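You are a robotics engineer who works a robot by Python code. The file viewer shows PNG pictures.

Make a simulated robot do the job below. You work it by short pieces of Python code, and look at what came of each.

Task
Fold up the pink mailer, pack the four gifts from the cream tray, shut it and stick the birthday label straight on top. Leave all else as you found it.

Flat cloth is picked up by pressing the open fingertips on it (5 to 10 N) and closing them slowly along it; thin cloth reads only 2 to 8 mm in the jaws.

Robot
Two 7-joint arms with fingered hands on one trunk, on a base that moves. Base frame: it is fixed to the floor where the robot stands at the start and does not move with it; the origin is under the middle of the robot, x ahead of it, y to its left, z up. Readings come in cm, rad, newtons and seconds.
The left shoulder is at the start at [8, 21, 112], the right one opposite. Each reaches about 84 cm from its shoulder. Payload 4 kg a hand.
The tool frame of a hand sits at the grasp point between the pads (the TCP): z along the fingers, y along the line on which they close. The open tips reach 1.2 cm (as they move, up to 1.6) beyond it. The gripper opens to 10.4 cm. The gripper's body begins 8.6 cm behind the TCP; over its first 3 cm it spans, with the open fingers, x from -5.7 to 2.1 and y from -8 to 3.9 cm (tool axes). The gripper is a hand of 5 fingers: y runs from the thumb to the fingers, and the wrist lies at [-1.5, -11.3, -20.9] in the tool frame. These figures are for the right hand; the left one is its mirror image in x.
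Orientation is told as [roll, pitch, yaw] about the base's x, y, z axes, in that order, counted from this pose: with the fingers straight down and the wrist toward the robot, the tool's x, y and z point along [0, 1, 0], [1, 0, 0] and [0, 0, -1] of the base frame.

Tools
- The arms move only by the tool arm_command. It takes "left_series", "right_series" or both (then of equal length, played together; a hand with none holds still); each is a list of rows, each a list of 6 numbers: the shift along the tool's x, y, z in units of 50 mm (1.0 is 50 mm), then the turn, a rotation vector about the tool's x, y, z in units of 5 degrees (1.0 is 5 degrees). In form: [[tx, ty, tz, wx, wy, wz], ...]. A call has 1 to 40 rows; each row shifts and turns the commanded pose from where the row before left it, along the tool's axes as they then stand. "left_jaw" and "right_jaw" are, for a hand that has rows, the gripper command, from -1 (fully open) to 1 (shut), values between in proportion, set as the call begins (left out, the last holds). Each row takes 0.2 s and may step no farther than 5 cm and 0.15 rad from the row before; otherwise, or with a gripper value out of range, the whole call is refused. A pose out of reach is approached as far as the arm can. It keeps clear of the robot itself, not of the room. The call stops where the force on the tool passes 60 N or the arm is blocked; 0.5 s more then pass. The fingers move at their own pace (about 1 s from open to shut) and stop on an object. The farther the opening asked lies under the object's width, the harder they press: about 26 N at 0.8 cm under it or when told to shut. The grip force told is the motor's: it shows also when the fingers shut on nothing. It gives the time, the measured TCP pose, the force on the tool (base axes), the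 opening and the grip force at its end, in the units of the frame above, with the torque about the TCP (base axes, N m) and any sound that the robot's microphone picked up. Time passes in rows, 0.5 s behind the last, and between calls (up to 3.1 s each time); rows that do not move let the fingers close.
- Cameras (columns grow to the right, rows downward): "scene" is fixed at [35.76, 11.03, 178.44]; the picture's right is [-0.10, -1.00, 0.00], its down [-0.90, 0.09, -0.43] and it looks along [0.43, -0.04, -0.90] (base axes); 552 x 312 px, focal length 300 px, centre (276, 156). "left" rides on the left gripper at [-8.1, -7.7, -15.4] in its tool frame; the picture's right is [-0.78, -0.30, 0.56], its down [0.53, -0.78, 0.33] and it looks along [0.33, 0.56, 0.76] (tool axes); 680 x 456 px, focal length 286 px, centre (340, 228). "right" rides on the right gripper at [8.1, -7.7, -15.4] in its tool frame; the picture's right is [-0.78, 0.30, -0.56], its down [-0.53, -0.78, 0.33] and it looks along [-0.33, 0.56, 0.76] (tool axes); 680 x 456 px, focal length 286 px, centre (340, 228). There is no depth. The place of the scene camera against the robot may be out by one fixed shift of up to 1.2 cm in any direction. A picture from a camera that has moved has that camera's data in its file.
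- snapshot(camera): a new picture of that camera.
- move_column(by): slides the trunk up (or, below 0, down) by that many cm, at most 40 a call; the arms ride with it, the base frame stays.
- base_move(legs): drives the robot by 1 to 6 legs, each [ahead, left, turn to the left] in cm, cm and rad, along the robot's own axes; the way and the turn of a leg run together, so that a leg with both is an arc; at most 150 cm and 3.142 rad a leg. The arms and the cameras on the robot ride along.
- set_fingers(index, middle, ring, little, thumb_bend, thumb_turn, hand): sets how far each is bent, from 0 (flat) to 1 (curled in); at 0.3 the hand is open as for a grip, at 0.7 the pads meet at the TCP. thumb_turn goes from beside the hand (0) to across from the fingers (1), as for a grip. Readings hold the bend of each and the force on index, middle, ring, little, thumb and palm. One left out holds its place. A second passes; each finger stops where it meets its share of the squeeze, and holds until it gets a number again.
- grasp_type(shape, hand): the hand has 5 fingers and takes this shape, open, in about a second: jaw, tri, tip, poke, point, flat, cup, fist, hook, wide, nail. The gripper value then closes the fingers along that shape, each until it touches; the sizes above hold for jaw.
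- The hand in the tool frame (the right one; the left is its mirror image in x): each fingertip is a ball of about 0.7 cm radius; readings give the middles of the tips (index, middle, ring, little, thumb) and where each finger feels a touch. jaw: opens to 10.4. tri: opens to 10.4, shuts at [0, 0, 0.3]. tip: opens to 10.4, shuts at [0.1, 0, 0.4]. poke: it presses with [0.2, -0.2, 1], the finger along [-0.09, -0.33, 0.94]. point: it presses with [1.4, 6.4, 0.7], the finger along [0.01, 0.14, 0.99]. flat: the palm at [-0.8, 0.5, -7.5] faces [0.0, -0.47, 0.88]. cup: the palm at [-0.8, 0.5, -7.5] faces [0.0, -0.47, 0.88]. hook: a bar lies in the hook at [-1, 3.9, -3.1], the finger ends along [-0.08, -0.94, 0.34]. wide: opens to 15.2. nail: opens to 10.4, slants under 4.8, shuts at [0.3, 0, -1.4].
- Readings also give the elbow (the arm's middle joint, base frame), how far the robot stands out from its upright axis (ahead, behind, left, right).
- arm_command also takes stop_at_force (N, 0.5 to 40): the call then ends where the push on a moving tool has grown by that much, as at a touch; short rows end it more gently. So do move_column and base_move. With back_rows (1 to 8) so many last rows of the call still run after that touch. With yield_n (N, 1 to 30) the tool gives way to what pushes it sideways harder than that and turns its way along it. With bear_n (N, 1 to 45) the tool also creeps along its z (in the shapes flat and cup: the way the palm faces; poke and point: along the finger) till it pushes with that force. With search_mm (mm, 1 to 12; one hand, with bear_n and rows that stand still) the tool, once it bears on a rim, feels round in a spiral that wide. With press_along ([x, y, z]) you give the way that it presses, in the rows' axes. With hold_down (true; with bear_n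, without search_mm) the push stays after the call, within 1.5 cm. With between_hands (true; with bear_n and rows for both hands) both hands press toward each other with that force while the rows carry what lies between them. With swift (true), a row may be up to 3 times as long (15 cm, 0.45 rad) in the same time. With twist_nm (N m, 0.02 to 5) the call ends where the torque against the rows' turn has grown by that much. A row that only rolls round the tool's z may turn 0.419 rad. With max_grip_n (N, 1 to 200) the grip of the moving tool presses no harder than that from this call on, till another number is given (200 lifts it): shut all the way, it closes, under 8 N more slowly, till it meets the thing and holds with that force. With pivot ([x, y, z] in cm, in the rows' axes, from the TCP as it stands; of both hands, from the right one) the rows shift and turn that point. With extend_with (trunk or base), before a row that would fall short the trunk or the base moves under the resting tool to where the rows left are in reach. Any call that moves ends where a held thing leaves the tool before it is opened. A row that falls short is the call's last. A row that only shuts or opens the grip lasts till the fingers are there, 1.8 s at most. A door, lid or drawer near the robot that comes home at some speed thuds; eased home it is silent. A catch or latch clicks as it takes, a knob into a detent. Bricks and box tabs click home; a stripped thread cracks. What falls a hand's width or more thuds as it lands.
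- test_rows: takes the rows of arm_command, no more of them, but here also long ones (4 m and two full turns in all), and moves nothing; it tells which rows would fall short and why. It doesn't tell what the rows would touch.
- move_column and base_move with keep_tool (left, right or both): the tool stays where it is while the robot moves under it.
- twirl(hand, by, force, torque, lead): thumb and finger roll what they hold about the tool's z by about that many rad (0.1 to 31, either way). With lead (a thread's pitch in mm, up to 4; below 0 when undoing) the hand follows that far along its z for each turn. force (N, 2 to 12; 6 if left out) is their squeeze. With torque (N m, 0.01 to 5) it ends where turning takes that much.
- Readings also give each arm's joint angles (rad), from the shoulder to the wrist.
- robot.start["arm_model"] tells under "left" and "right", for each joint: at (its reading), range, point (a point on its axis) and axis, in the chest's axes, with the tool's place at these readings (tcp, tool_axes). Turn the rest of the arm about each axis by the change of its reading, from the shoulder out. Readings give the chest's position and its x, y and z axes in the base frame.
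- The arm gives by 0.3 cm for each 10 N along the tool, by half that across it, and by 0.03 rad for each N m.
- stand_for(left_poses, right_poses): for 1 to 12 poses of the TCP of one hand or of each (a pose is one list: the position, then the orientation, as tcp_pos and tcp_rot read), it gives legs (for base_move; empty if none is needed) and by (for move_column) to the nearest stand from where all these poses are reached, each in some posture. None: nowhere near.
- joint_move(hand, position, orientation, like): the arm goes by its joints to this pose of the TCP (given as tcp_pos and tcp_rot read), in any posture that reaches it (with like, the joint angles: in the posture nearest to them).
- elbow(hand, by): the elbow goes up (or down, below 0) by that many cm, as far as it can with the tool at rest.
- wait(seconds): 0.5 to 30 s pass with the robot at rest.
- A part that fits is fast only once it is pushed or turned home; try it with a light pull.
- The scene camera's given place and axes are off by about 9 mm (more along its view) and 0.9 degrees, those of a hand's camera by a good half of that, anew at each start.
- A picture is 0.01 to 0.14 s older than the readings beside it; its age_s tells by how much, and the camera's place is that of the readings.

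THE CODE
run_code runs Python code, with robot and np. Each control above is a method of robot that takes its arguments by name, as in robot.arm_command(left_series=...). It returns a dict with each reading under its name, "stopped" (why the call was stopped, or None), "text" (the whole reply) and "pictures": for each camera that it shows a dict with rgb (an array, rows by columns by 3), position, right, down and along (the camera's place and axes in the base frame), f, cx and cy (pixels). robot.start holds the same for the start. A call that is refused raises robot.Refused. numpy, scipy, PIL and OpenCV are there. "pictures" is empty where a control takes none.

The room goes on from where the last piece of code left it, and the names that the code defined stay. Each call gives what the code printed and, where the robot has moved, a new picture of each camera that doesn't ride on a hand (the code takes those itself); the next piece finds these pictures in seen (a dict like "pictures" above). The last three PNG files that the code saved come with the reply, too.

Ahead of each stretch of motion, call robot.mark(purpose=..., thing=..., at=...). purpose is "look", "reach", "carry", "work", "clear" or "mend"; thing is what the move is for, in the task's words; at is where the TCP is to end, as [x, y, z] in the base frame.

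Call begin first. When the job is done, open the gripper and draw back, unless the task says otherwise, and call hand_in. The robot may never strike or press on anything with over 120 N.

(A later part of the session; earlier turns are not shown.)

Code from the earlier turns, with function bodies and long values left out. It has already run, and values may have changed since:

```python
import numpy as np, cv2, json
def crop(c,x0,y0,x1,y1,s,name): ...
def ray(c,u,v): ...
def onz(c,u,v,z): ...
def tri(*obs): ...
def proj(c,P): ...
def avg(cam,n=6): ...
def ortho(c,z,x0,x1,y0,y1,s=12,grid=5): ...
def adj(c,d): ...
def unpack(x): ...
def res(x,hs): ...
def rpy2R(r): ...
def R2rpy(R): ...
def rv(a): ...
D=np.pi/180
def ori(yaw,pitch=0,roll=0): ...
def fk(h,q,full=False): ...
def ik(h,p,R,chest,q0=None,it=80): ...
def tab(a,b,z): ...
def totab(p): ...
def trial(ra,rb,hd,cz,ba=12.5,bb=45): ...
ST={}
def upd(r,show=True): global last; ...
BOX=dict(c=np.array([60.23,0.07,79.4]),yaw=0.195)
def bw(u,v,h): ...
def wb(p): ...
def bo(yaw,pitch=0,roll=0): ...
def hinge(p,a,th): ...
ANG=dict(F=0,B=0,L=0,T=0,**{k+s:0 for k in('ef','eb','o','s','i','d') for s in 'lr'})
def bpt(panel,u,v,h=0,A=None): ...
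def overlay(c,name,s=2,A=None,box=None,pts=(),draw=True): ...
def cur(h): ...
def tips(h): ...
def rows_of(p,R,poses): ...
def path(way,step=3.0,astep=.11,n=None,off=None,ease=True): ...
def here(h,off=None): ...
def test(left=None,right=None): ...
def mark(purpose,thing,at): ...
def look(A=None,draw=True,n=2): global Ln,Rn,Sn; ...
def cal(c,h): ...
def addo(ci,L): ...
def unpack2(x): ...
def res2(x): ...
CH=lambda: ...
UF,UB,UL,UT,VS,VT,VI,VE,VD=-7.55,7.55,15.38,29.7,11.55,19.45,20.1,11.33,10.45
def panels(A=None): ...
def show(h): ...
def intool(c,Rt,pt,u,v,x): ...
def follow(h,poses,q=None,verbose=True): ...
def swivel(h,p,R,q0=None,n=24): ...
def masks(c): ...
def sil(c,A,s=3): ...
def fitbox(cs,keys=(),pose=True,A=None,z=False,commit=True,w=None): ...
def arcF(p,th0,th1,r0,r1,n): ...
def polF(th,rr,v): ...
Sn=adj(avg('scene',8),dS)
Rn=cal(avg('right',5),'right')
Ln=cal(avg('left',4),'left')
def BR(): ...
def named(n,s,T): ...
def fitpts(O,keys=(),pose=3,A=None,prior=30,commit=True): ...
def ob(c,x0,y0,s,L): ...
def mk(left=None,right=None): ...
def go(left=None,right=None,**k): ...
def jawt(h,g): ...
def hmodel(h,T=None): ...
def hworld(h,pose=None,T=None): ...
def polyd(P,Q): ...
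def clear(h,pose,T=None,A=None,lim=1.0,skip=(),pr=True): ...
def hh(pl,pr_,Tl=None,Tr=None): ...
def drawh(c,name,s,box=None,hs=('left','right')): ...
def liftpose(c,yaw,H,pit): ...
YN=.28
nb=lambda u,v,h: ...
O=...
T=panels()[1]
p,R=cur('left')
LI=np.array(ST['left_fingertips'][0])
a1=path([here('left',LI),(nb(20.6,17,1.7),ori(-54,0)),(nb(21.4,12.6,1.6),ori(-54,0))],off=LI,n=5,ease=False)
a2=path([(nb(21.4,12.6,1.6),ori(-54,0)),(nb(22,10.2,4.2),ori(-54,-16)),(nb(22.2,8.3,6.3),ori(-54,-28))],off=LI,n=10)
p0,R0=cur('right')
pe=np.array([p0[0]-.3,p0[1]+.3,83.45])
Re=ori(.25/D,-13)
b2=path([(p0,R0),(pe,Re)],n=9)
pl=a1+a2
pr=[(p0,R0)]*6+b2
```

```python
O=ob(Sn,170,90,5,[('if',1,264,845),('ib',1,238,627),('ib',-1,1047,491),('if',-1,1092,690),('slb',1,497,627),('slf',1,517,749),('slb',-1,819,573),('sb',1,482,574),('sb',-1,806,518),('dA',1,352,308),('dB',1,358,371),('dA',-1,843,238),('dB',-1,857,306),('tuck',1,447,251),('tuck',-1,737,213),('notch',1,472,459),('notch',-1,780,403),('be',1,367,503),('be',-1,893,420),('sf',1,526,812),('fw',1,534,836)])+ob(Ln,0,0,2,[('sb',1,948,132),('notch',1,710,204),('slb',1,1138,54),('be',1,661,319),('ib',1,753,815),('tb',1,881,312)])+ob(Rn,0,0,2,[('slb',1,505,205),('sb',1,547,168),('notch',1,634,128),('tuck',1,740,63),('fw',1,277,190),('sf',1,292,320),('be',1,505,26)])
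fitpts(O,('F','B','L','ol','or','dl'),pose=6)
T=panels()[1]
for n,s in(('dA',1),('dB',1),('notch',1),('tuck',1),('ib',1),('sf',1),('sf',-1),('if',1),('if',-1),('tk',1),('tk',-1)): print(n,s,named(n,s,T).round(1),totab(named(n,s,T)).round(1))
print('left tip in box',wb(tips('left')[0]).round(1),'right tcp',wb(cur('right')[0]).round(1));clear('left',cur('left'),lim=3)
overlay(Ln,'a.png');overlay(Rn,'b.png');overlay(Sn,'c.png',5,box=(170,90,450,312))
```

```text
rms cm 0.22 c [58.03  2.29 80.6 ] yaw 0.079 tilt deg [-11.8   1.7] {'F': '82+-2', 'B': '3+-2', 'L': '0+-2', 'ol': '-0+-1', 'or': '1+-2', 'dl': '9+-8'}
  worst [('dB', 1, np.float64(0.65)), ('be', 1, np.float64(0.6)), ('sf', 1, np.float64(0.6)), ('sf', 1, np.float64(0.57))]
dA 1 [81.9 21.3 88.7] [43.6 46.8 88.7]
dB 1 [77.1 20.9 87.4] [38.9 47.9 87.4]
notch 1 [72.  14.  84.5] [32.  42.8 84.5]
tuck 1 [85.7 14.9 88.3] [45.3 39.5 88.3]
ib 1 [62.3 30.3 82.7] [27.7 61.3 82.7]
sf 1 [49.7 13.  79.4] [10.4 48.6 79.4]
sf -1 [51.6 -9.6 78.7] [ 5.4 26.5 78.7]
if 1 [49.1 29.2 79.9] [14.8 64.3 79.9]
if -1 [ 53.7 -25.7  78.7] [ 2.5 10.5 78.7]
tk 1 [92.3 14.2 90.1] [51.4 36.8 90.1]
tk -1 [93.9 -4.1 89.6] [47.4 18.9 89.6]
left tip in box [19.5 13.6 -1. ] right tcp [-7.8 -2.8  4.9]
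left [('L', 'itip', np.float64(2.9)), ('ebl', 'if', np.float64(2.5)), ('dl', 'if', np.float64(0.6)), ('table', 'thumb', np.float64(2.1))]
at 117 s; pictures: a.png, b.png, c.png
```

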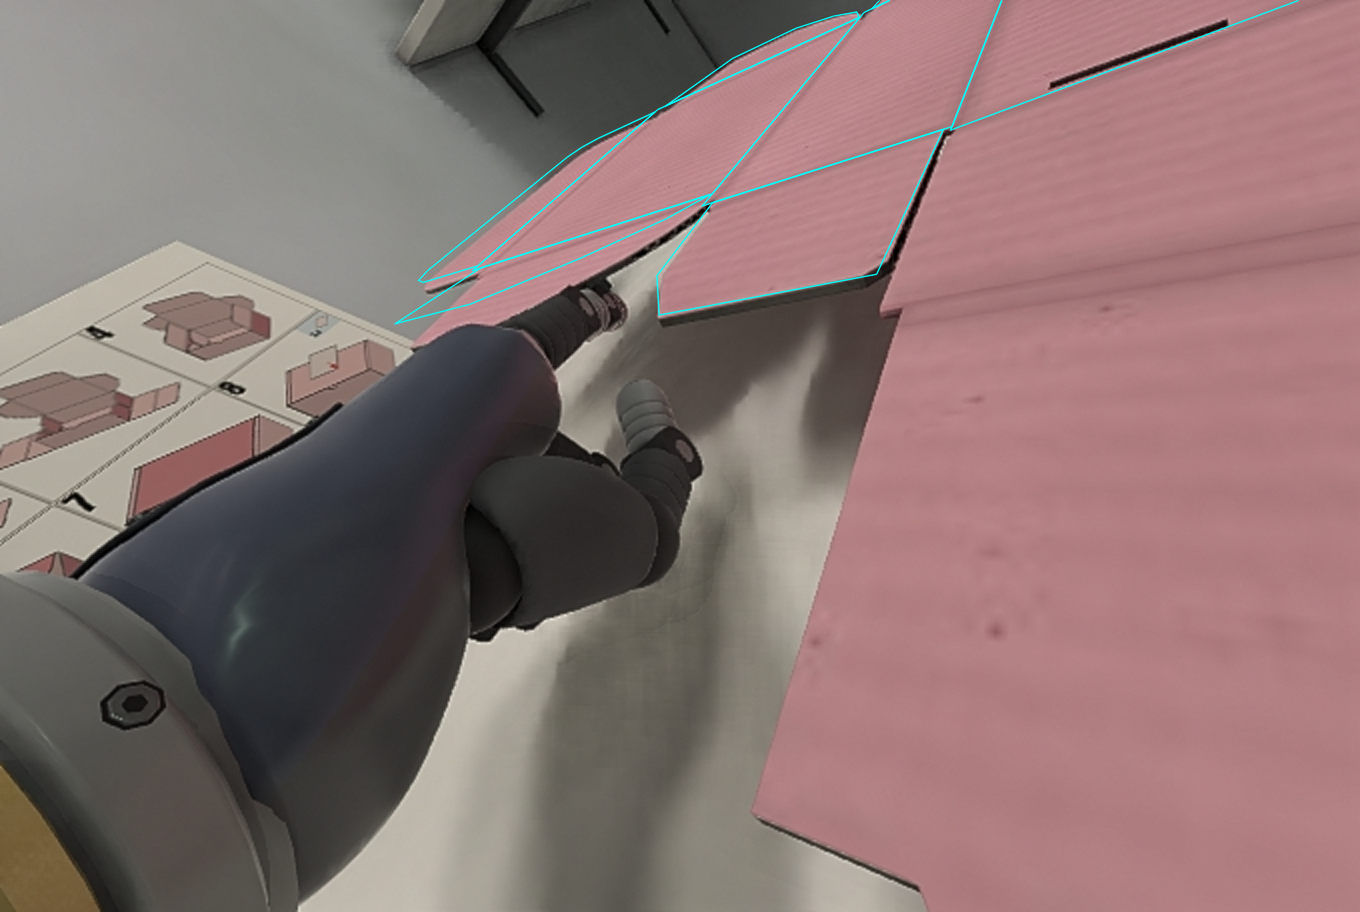

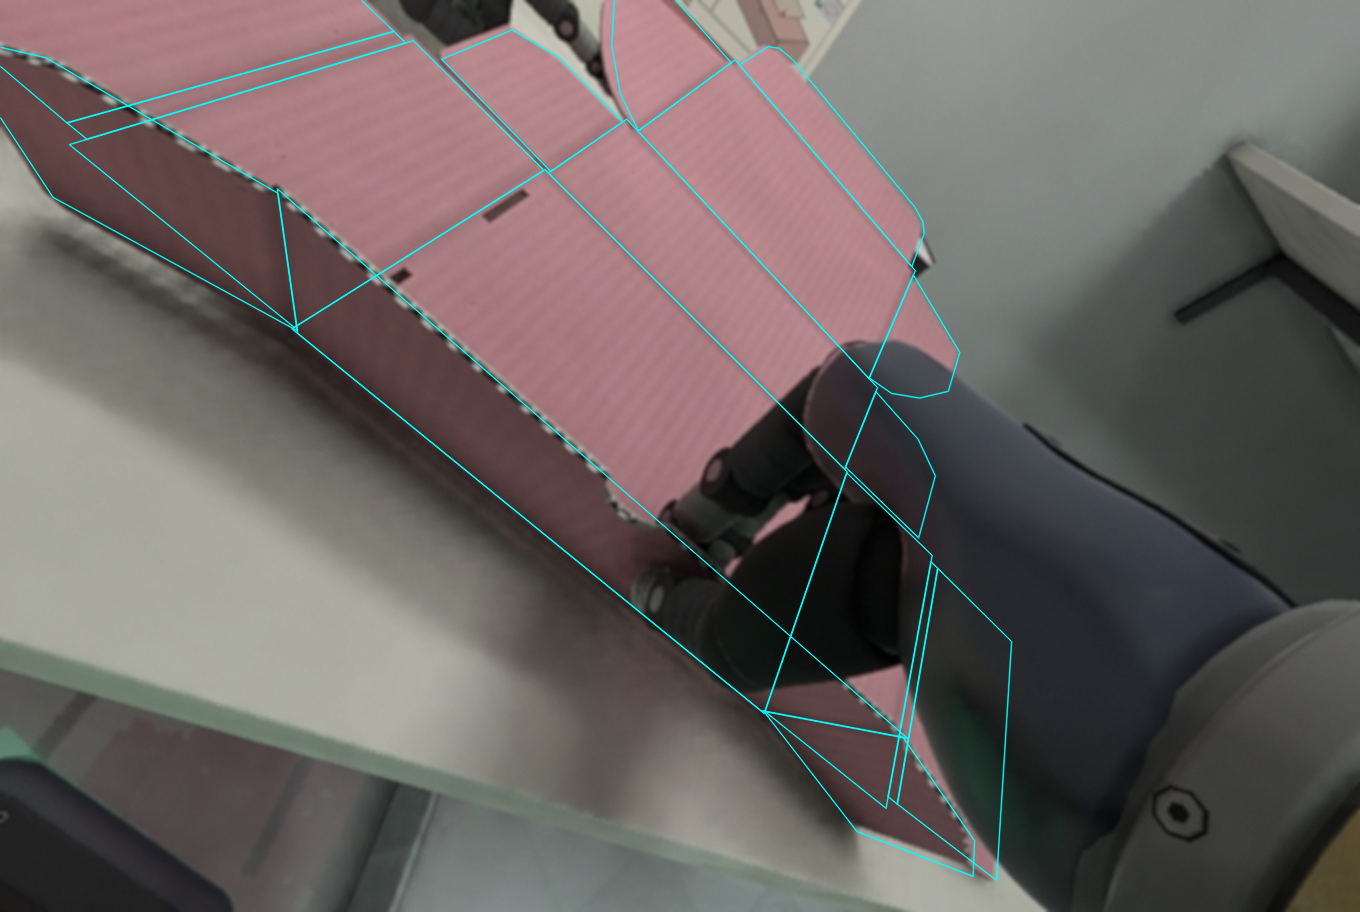

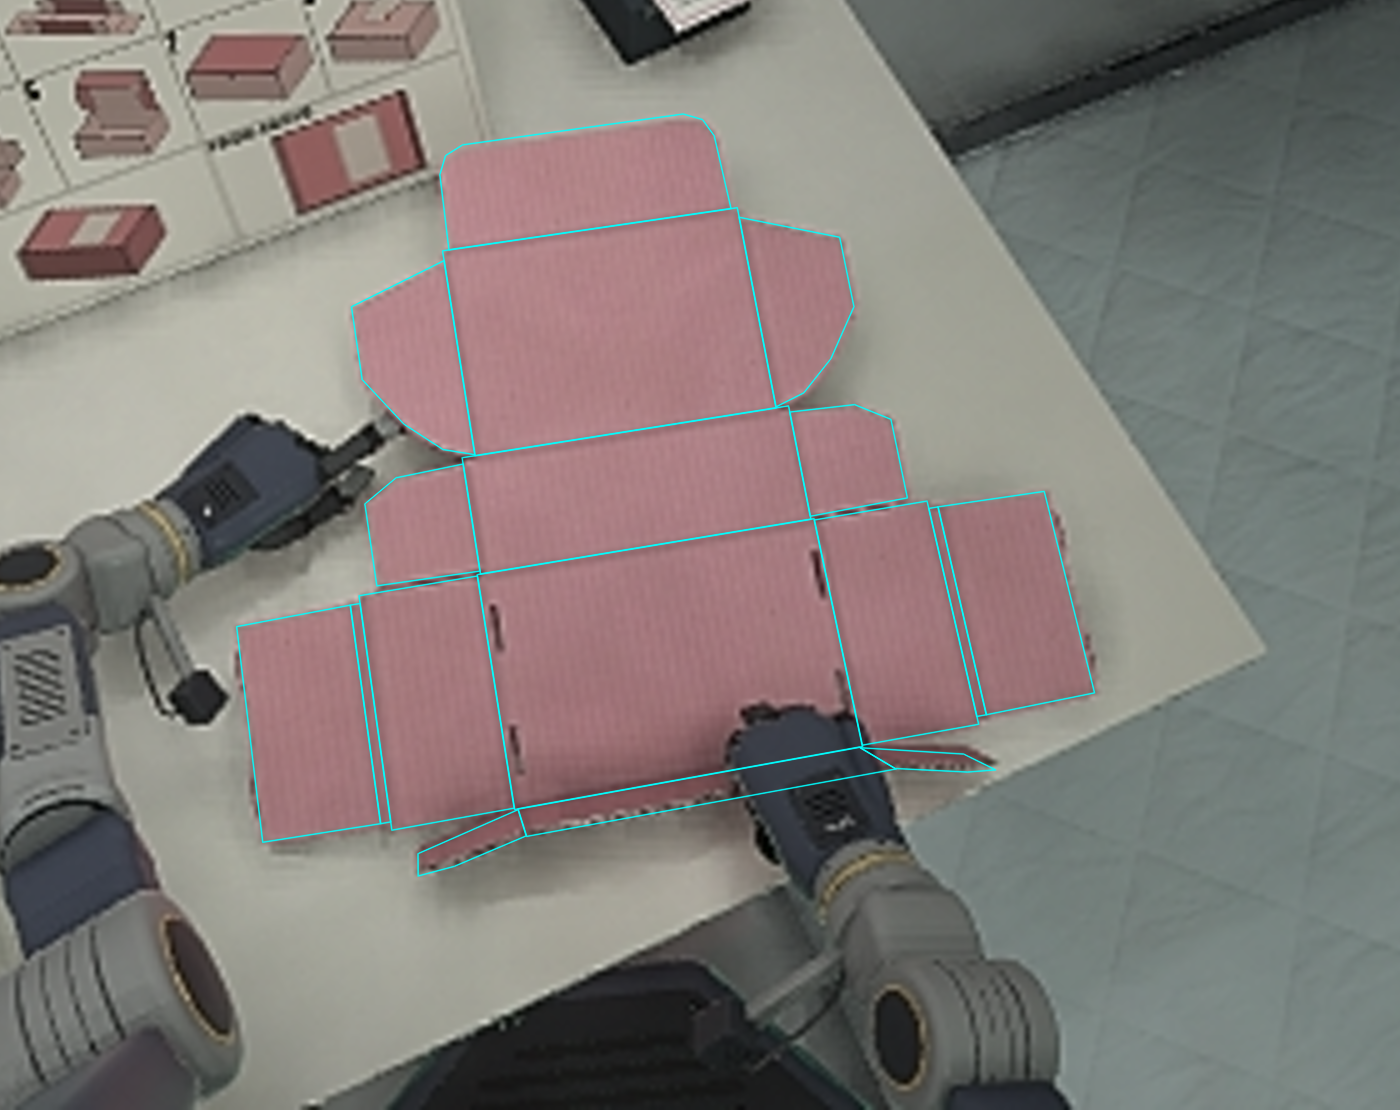

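```python
sf=(named('sf',1,T)+named('sf',-1,T))/2
BOX['tilt']=np.zeros(2);BOX['yaw']=.079;BOX['c']=np.r_[sf[:2]+7.55*np.array([np.cos(.079),np.sin(.079)]),78.23];ANG.update(F=77,B=28,L=8,ol=0,dl=8);ANG['or']=0
print(BOX,wb(cur('right')[0]))
e=(bw(-3.5,-1.2,1.75),bo(4,5))
pr=path([cur('right'),(bw(-6.2,-2,4.6),bo(7,-4)),e],n=8)
clear('right',e,jawt('right',-1),lim=1.5);follow('right',pr)
mark('work','pink mailer: hold the base down',e[0])
go(None,pr,right_jaw=-1,max_grip_n=200)
upd(robot.arm_command(right_series=[[0]*6]*4,bear_n=17,hold_down=True));show('right');show('left');print(wb(tips('right')[1]),wb(tips('right')[4]))
look()
```

```text
{'c': array([58.18046927,  2.30046384, 78.23      ]), 'yaw': 0.079, 'tilt': array([0., 0.])} [-8.74368485 -2.98975569  5.45      ]
right [('base', 'mtip', np.float64(0.1)), ('F', 'thumb', np.float64(-1.2)), ('table', 'mtip', np.float64(0.3))]
right min margin 0.51 joint 2 at row 0; maxerr 0.0 end q [ 0.94 -0.44 -0.96  1.57 -0.3  -0.77 -0.12] elbow [ 16.  -3. 107.] elbow zmin 107 bmax 45
t 119.7 stopped: None
right pos [54.73, 0.97, 80.0] rot [-0.001, 0.088, 0.149] F [-1.2, 0.2, 3.2] T [-0.01, -0.16, -0.02] w 9.78 ff [0.0, 2.3, 0.0, 0.0, 0.9, 0.1]
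   q [0.787, -0.363, -0.92, 1.58, -0.302, -0.801, 0.014] elbow [16.24, -6.16, 106.2] chest [17.7, 7.59, 133.92]
   touch [None, [-0.86, 6.08, 1.19], None, None, [0.16, -2.7, -5.66]]
   box [-3.54 -1.05  1.77] miss [-0.06  0.14  0.02] 0.001
t 121.1 stopped: None
right pos [54.88, 0.86, 79.82] rot [-0.006, 0.053, 0.152] F [-3.9, -1.1, 17.3] T [-0.02, -0.94, -0.04] w 9.79 ff [0.1, 16.4, 0.0, 0.0, 0.5, 0.0]
   q [0.773, -0.374, -0.894, 1.564, -0.309, -0.742, 0.009] elbow [15.66, -6.14, 106.52] chest [17.52, 7.73, 133.89]
   touch [None, [-0.8, 5.99, 1.11], None, None, [0.48, -2.74, -6.01]]
left pos [72.61, 24.07, 77.74] rot [0.005, -0.486, -0.936] F [-0.1, -0.3, -0.7] T [0.01, 0.02, 0.05] w 4.64 ff [0.0, 0.0, 0.0, 0.0, 0.0, 0.1]
   q [0.257, 0.511, 0.204, 0.449, 1.216, -1.108, -2.075] elbow [38.13, 31.53, 106.74] chest [17.52, 7.73, 133.89]
[ 2.36709253 -1.82793861  1.02324708] [-9.38440063 -1.65387084  1.75830413]
at 122 s; pictures: scene, a.png, b.png, c.png
```

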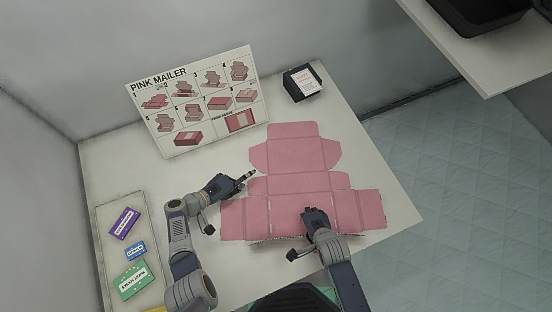

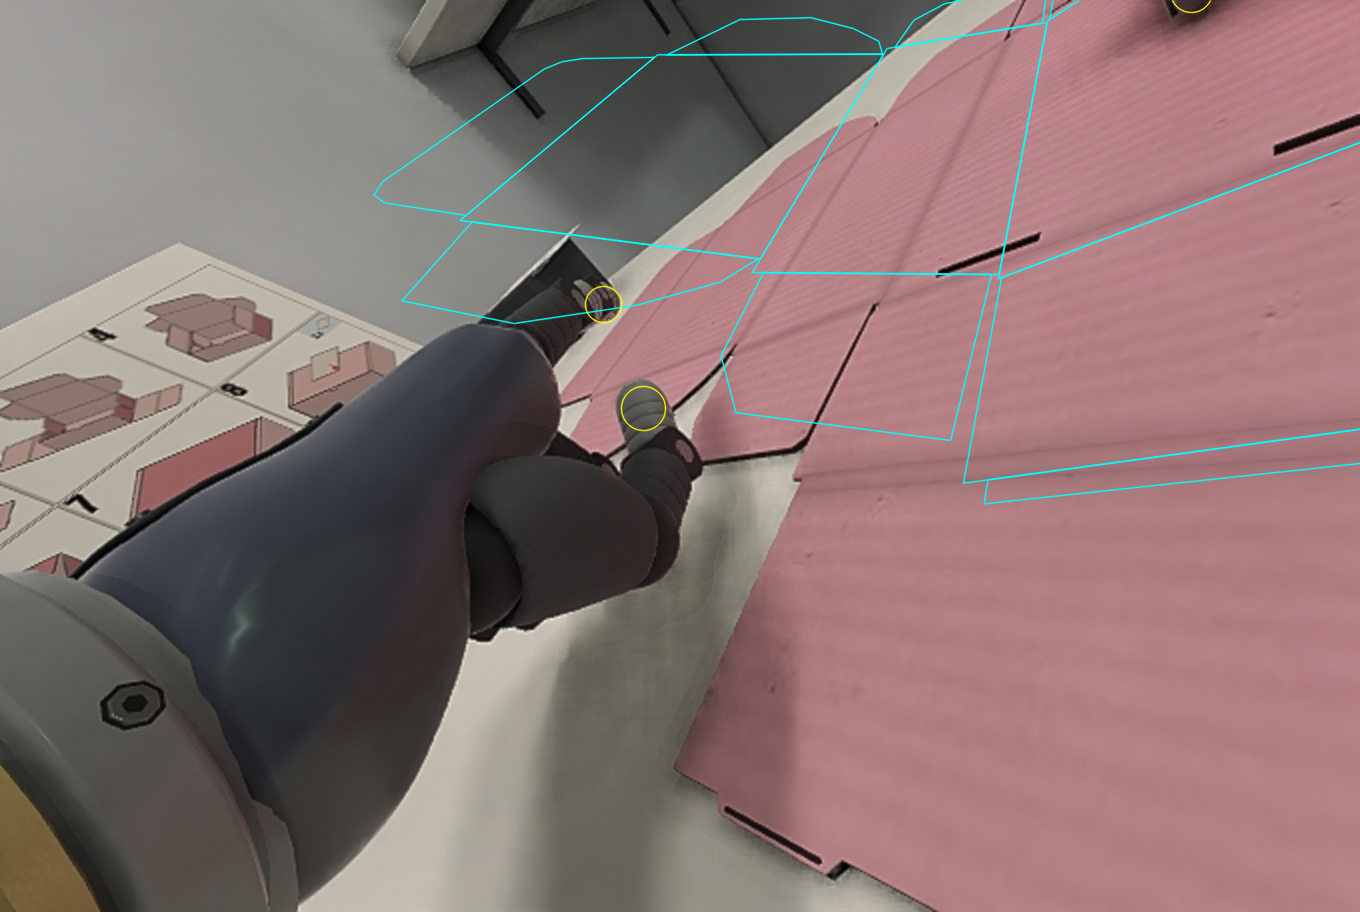

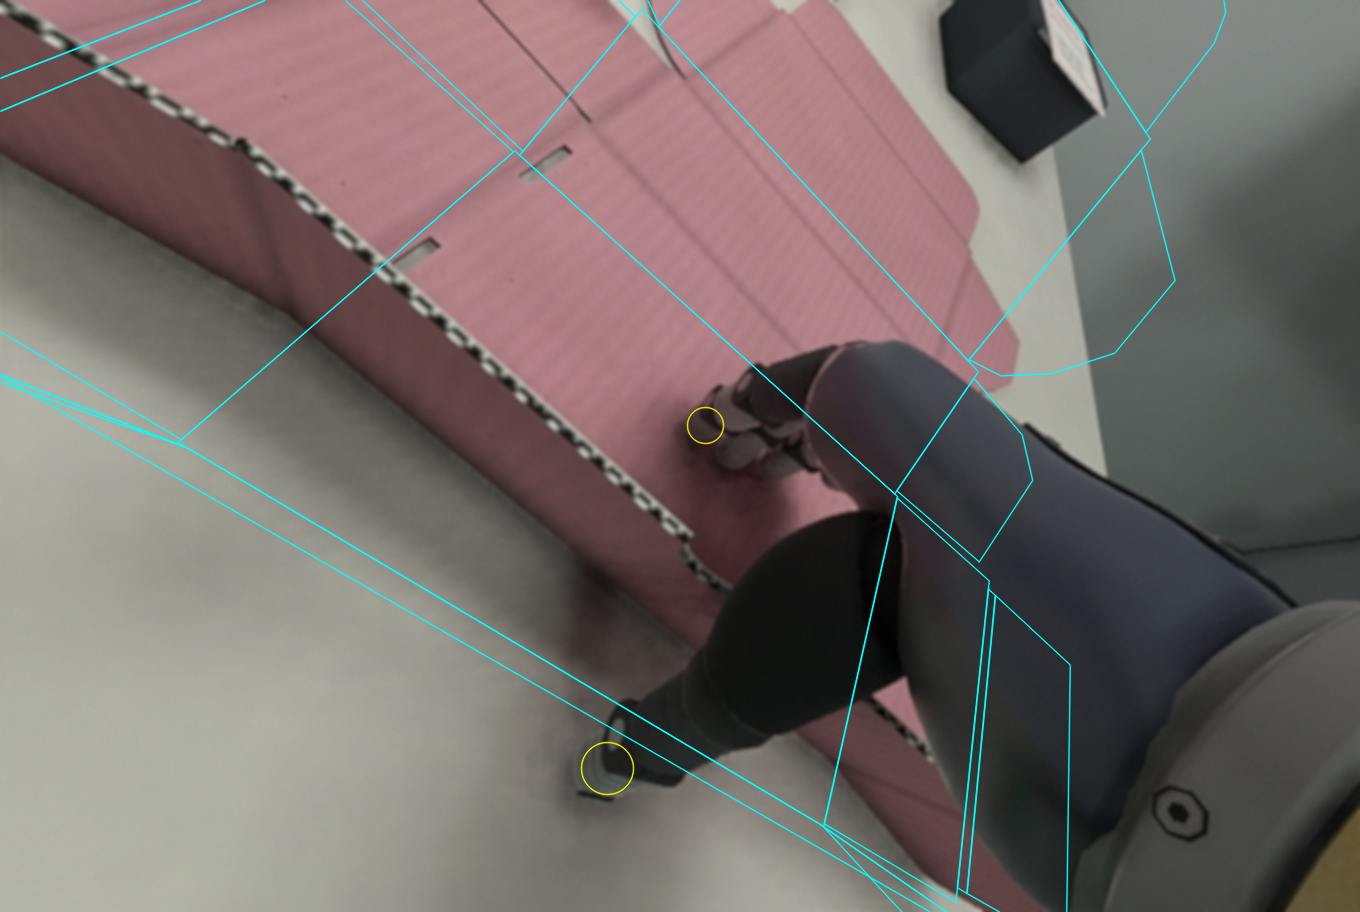

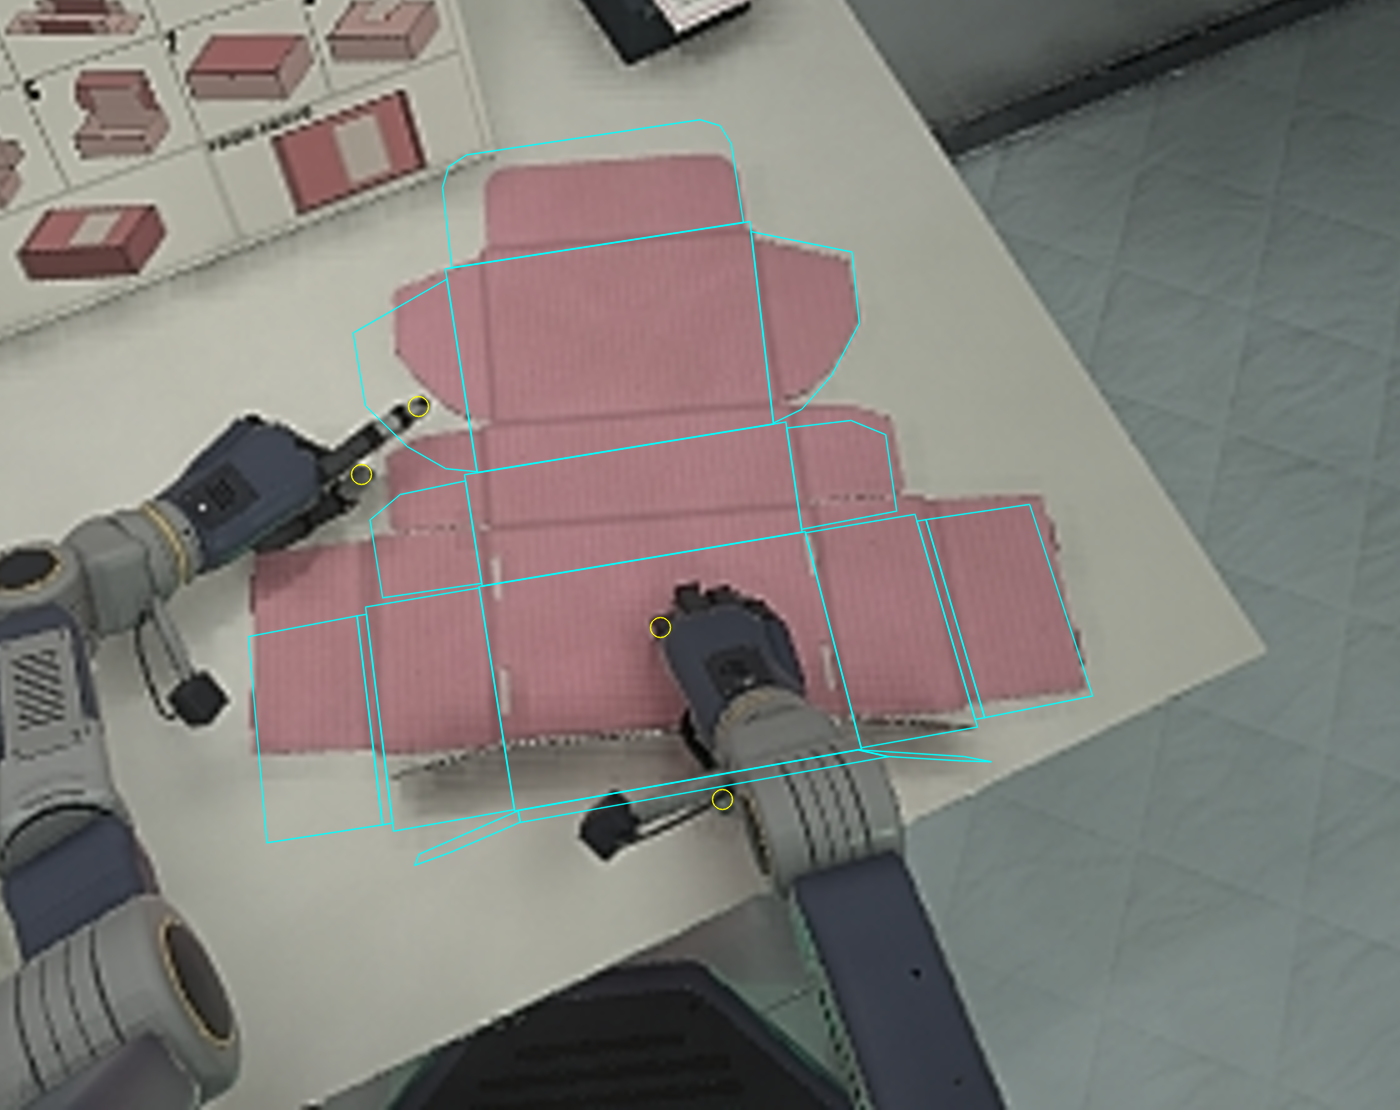

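```python
ANG.update(F=80,B=0,L=0,dl=0)
O=ob(Sn,170,90,5,[('if',1,253,754),('ib',1,254,552),('ib',-1,1043,496),('if',-1,1087,689),('slb',1,496,579),('slf',1,504,692),('slf',-1,828,668),('sb',1,488,529),('dA',1,394,293),('dB',1,395,350),('dA',-1,851,258),('dB',-1,860,314),('tuck',1,484,249),('notch',1,484,424),('fw',1,503,744)])+ob(Ln,0,0,2,[('sb',1,877,304),('notch',1,735,347),('slb',1,989,254),('ib',1,674,767),('tb',1,795,481)])+ob(Rn,0,0,2,[('slb',1,546,163),('sb',1,591,121),('notch',1,684,76),('fw',1,243,143),('sf',1,290,313),('fn',1,692,533),('dA',-1,1019,343),('tuck',-1,970,247)])
fitpts(O,('F',),pose=3)
print('right tcp',wb(cur('right')[0]),'middle',wb(tips('right')[1]),'left tip',wb(tips('left')[0]),totab(BOX['c']))
overlay(Ln,'a.png');overlay(Rn,'b.png');overlay(Sn,'c.png',5,box=(170,90,450,312))
```

```text
rms cm 0.21 c [61.31  2.36 78.23] yaw -0.016 tilt deg [0. 0.] {'F': '81+-1'}
  worst [('tuck', -1, np.float64(0.56)), ('notch', 1, np.float64(0.5)), ('dB', -1, np.float64(0.5)), ('sf', 1, np.float64(0.45))]
right tcp [-6.40431926 -1.60365321  1.59      ] middle [-0.59748611 -1.70454855  1.02324708] left tip [14.41982512 15.28243641  6.12841037] [18.26946217 34.96669781 78.23      ]
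at 122 s; pictures: a.png, b.png, c.png
```

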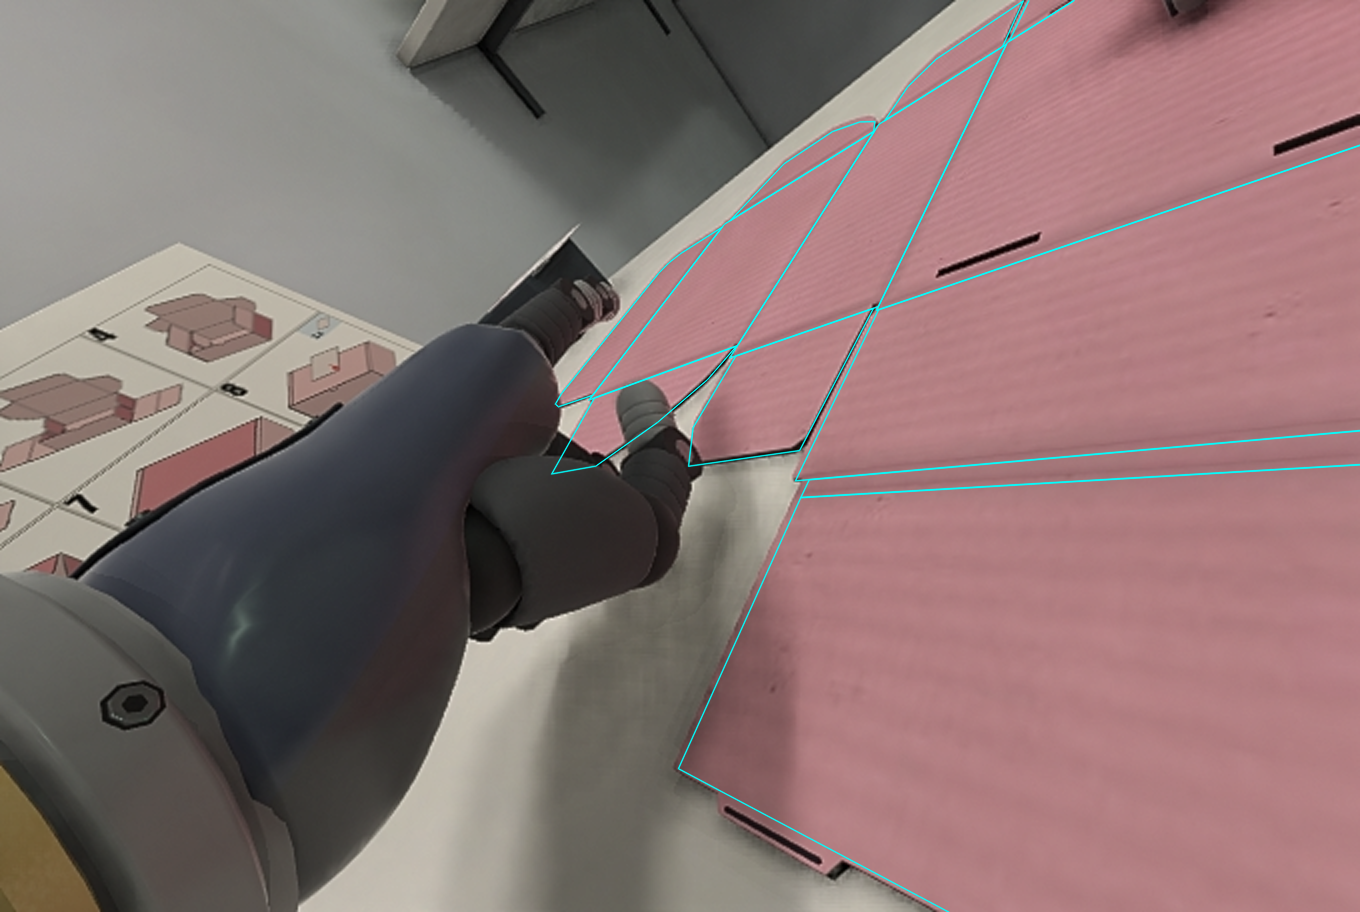

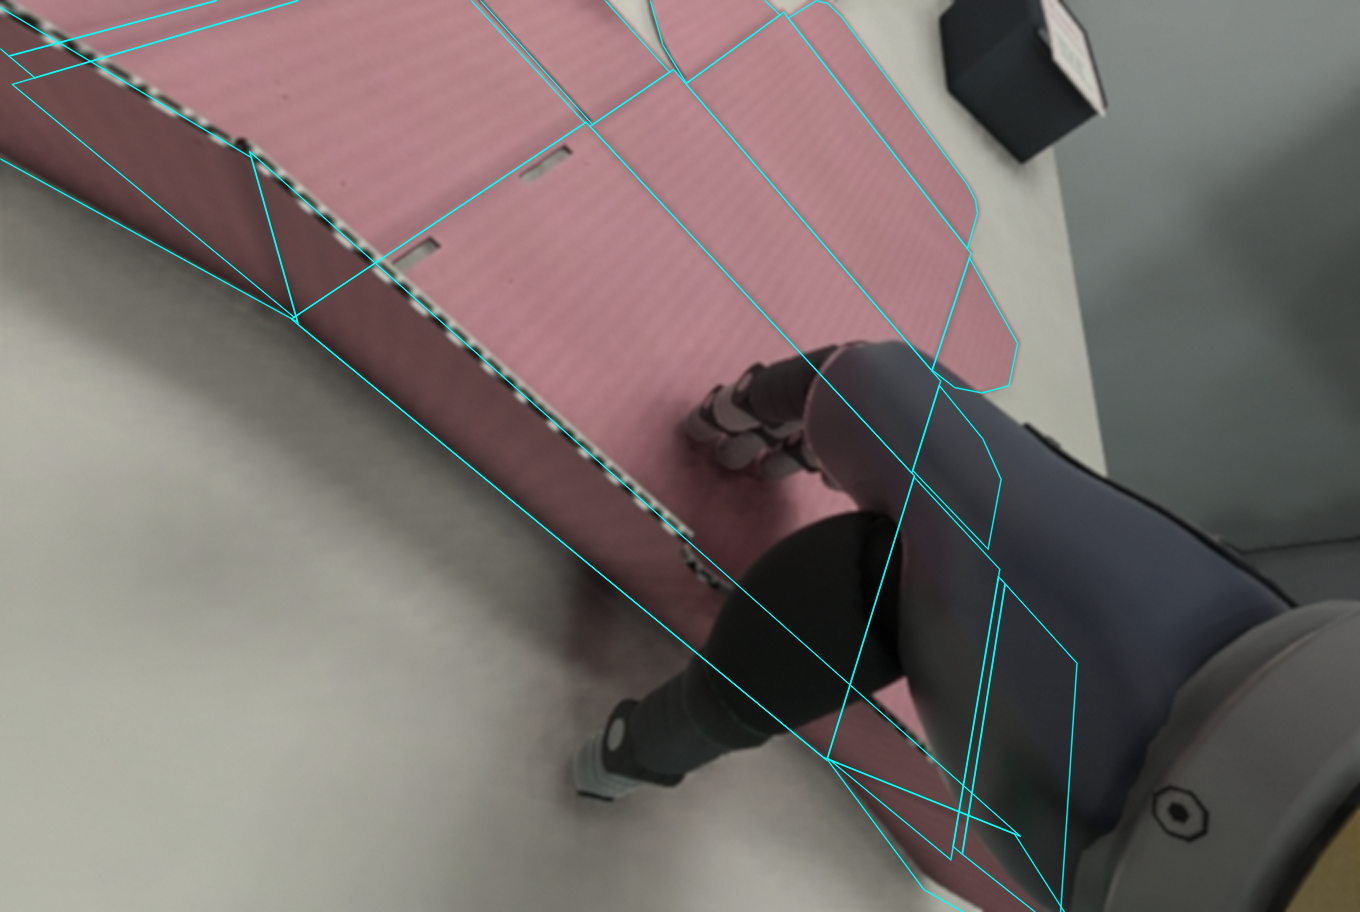

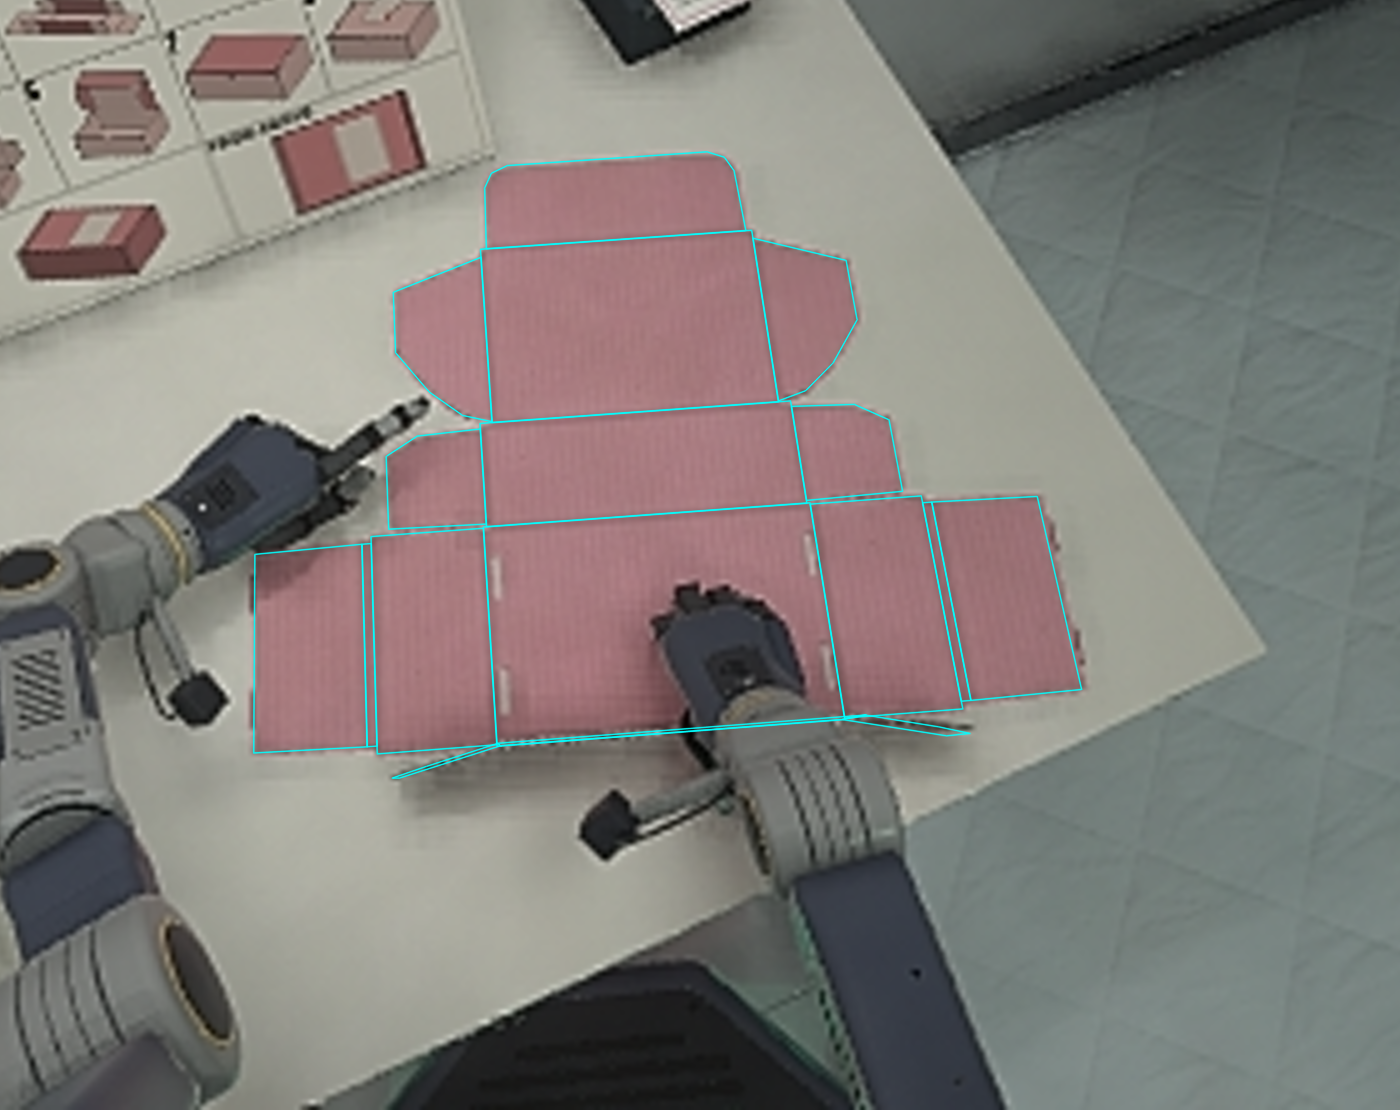

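```python
import copy
BSAVE=copy.deepcopy(BOX)
def setlift(fc,yaw,H):
    BOX['yaw']=yaw;BOX['tilt']=np.array([np.arcsin(H/44.5),0]);BOX['c']=np.r_[fc,78.23+H]-BR()@np.array([UF,0,0])
def rpose(fc,yaw,H,pit,v,hy):
    Rz=rv([0,0,yaw]); return np.r_[fc,78.23+H]+Rz@rv([0,(pit+12)*D,0])@np.array([-1.15,v,5.0]),ori(hy/D,pit)
PIP=np.array([-1.1,6.84,-6.25])
for fc,yaw,H,v in(((49.5,-2.5),.11,18,3),((48,-2.5),.11,18,3),((48,0),.05,18,3),((48,-2.5),.11,18,0)):
    setlift(np.array(fc),yaw,H);print(fc,yaw,H,v)
    follow('right',path([cur('right'),rpose(np.array(fc),yaw,H,-9,v,yaw+.1)]))
    E=bw(22,17.24,-.15)
    for hd in(-56,-62):
        e1=(E+[0,0,-.45],ori(hd,-10));e2=(E+[0,0,.8],ori(hd,-28))
        ps=path([here('left',PIP),e1],off=PIP);clear('left',ps[-1],lim=2.5,A=dict(F=65));ps+=path([e1,e2],off=PIP);follow('left',ps)
BOX.update(copy.deepcopy(BSAVE))
```

```text
(49.5, -2.5) 0.11 18 3
right min margin 0.20 joint 4 at row 9; maxerr 0.0 end q [ 0.48 -0.77 -0.79  2.37 -0.38 -0.95 -0.2 ] elbow [  5.  -4. 113.] elbow zmin 107 bmax 46
left [('il', 'cam', np.float64(-1.3)), ('dl', 'if', np.float64(0.7)), ('table', 'thumb', np.float64(1.1))]
left min margin 0.09 joint 4 at row 9; maxerr 0.0 end q [ 0.22  0.66  0.23  0.12  1.27 -1.04 -2.25] elbow [ 42.  32. 109.] elbow zmin 107 bmax 70
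left [('il', 'cam', np.float64(0.3)), ('dl', 'if', np.float64(0.7)), ('table', 'thumb', np.float64(1.1))]
left min margin -0.27 joint 4 at row 8; maxerr 1.8 end q [ 0.27  0.84  0.22 -0.18  1.22 -1.07 -2.39] elbow [ 42.  32. 109.] elbow zmin 107 bmax 70
(48, -2.5) 0.11 18 3
right min margin 0.17 joint 4 at row 10; maxerr 0.0 end q [ 0.44 -0.86 -0.75  2.39 -0.39 -0.89 -0.21] elbow [  3.  -5. 115.] elbow zmin 107 bmax 46
left [('il', 'cam', np.float64(-1.3)), ('dl', 'if', np.float64(0.7)), ('table', 'thumb', np.float64(1.1))]
left min margin 0.27 joint 4 at row 9; maxerr 0.0 end q [ 0.2   0.55  0.2   0.31  1.27 -1.06 -2.17] elbow [ 39.  31. 107.] elbow zmin 106 bmax 70
left [('il', 'cam', np.float64(0.3)), ('dl', 'if', np.float64(0.7)), ('table', 'thumb', np.float64(1.1))]
left min margin -0.17 joint 4 at row 9; maxerr 0.1 end q [ 0.28  0.8   0.21 -0.13  1.23 -1.08 -2.39] elbow [ 45.  34. 112.] elbow zmin 107 bmax 70
(48, 0) 0.05 18 3
right min margin 0.24 joint 2 at row 10; maxerr 0.0 end q [ 0.51 -0.91 -0.92  2.32 -0.64 -0.84 -0.05] elbow [  3.  -3. 116.] elbow zmin 107 bmax 48
left [('il', 'cam', np.float64(-2.2)), ('dl', 'if', np.float64(0.7)), ('table', 'thumb', np.float64(1.1))]
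left min margin 0.10 joint 4 at row 9; maxerr 0.0 end q [ 0.24  0.66  0.22  0.14  1.26 -1.06 -2.25] elbow [ 42.  32. 109.] elbow zmin 107 bmax 70
left [('il', 'cam', np.float64(-0.7)), ('dl', 'if', np.float64(0.7)), ('table', 'thumb', np.float64(1.1))]
left min margin -0.25 joint 4 at row 8; maxerr 1.7 end q [ 0.3   0.85  0.22 -0.19  1.21 -1.08 -2.4 ] elbow [ 42.  32. 109.] elbow zmin 107 bmax 70
(48, -2.5) 0.11 18 0
right min margin 0.13 joint 4 at row 10; maxerr 0.0 end q [ 0.41 -0.81 -0.59  2.43 -0.19 -0.93 -0.31] elbow [  4.  -5. 114.] elbow zmin 107 bmax 45
left [('il', 'cam', np.float64(-1.3)), ('dl', 'if', np.float64(0.7)), ('table', 'thumb', np.float64(1.1))]
left min margin 0.27 joint 4 at row 9; maxerr 0.0 end q [ 0.2   0.55  0.2   0.31  1.27 -1.06 -2.17] elbow [ 39.  31. 107.] elbow zmin 106 bmax 70
left [('il', 'cam', np.float64(0.3)), ('dl', 'if', np.float64(0.7)), ('table', 'thumb', np.float64(1.1))]
left min margin -0.17 joint 4 at row 9; maxerr 0.1 end q [ 0.28  0.8   0.21 -0.13  1.23 -1.08 -2.39] elbow [ 45.  34. 112.] elbow zmin 107 bmax 70
at 122 s; pictures: none, as the robot has not moved
```

```python
ANG['F']=77
e=(bw(-8.75,1.5,5.0),bo(3,-12))
pr=path([cur('right'),(bw(-7.6,-.6,3.6),bo(6,-4)),e],n=6)
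pl=path([here('left',LI),(np.array([75.5,25.5,82.0]),ori(-64,-6))],off=LI,n=6)
follow('left',pl);follow('right',pr);clear('left',pl[-1],lim=3)
mark('mend','pink mailer: front wall',e[0])
go(pl,pr)
pr=path([cur('right'),e],n=2,ease=False)+[e]*4
go(None,pr,right_jaw=1,max_grip_n=22)
print(ST['right_fingertips'])
look()
```

```text
left min margin 0.28 joint 4 at row 5; maxerr 0.0 end q [ 0.42  0.76 -0.02  0.31  0.84 -1.18 -1.9 ] elbow [ 43.  36. 111.] elbow zmin 107 bmax 73
right min margin 0.41 joint 2 at row 5; maxerr 0.0 end q [ 0.8  -0.74 -0.76  1.64 -0.64 -0.27  0.12] elbow [  9.   1. 113.] elbow zmin 107 bmax 49
left []
t 125.1 stopped: None
left pos [72.44, 34.41, 78.54] rot [-0.002, -0.103, -1.123] F [-0.8, -0.8, -1.3] T [-0.03, 0.02, 0.02] w 4.64 ff [0.0, 0.0, 0.1, 0.1, 0.0, 0.0]
   q [0.415, 0.738, -0.014, 0.354, 0.827, -1.203, -1.885] elbow [42.61, 36.3, 110.3] chest [17.8, 7.72, 133.85]
   box [10.61 32.23  0.31] miss [ 0.05 -0.04  0.02] 0.007
right pos [52.46, 4.16, 82.51] rot [0.003, -0.167, 0.031] F [0.8, 0.4, 0.1] T [-0.01, 0.01, -0.01] w 9.64 ff [0.0, 0.0, 0.1, 0.1, 0.1, 0.0]
   q [0.559, -0.583, -0.782, 1.639, -0.833, -0.466, 0.545] elbow [9.87, -5.03, 109.71] chest [17.8, 7.72, 133.85]
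   box [-8.88  1.66  4.28] miss [-0.12  0.16 -0.72] 0.043
t 126.9 stopped: None
right pos [52.53, 3.93, 83.18] rot [-0.002, -0.211, 0.04] F [0.4, 0.9, -0.9] T [0.03, 0.01, 0.01] w 4.87 ff [0.1, 0.0, 0.0, 0.1, 0.0, 0.0]
   q [0.522, -0.595, -0.752, 1.648, -0.895, -0.419, 0.604] elbow [8.85, -5.74, 109.93] chest [17.8, 7.72, 133.89]
   box [-8.8   1.43  4.95] miss [-0.05 -0.07 -0.05] 0.004
[[0.57, 2.75, 0.34], [-1.12, 3.16, 0.32], [-2.83, 3.51, 0.04], [-4.19, 3.65, -1.11], [0.05, -3.13, 0.38]]
at 128 s; pictures: scene, a.png, b.png, c.png
```

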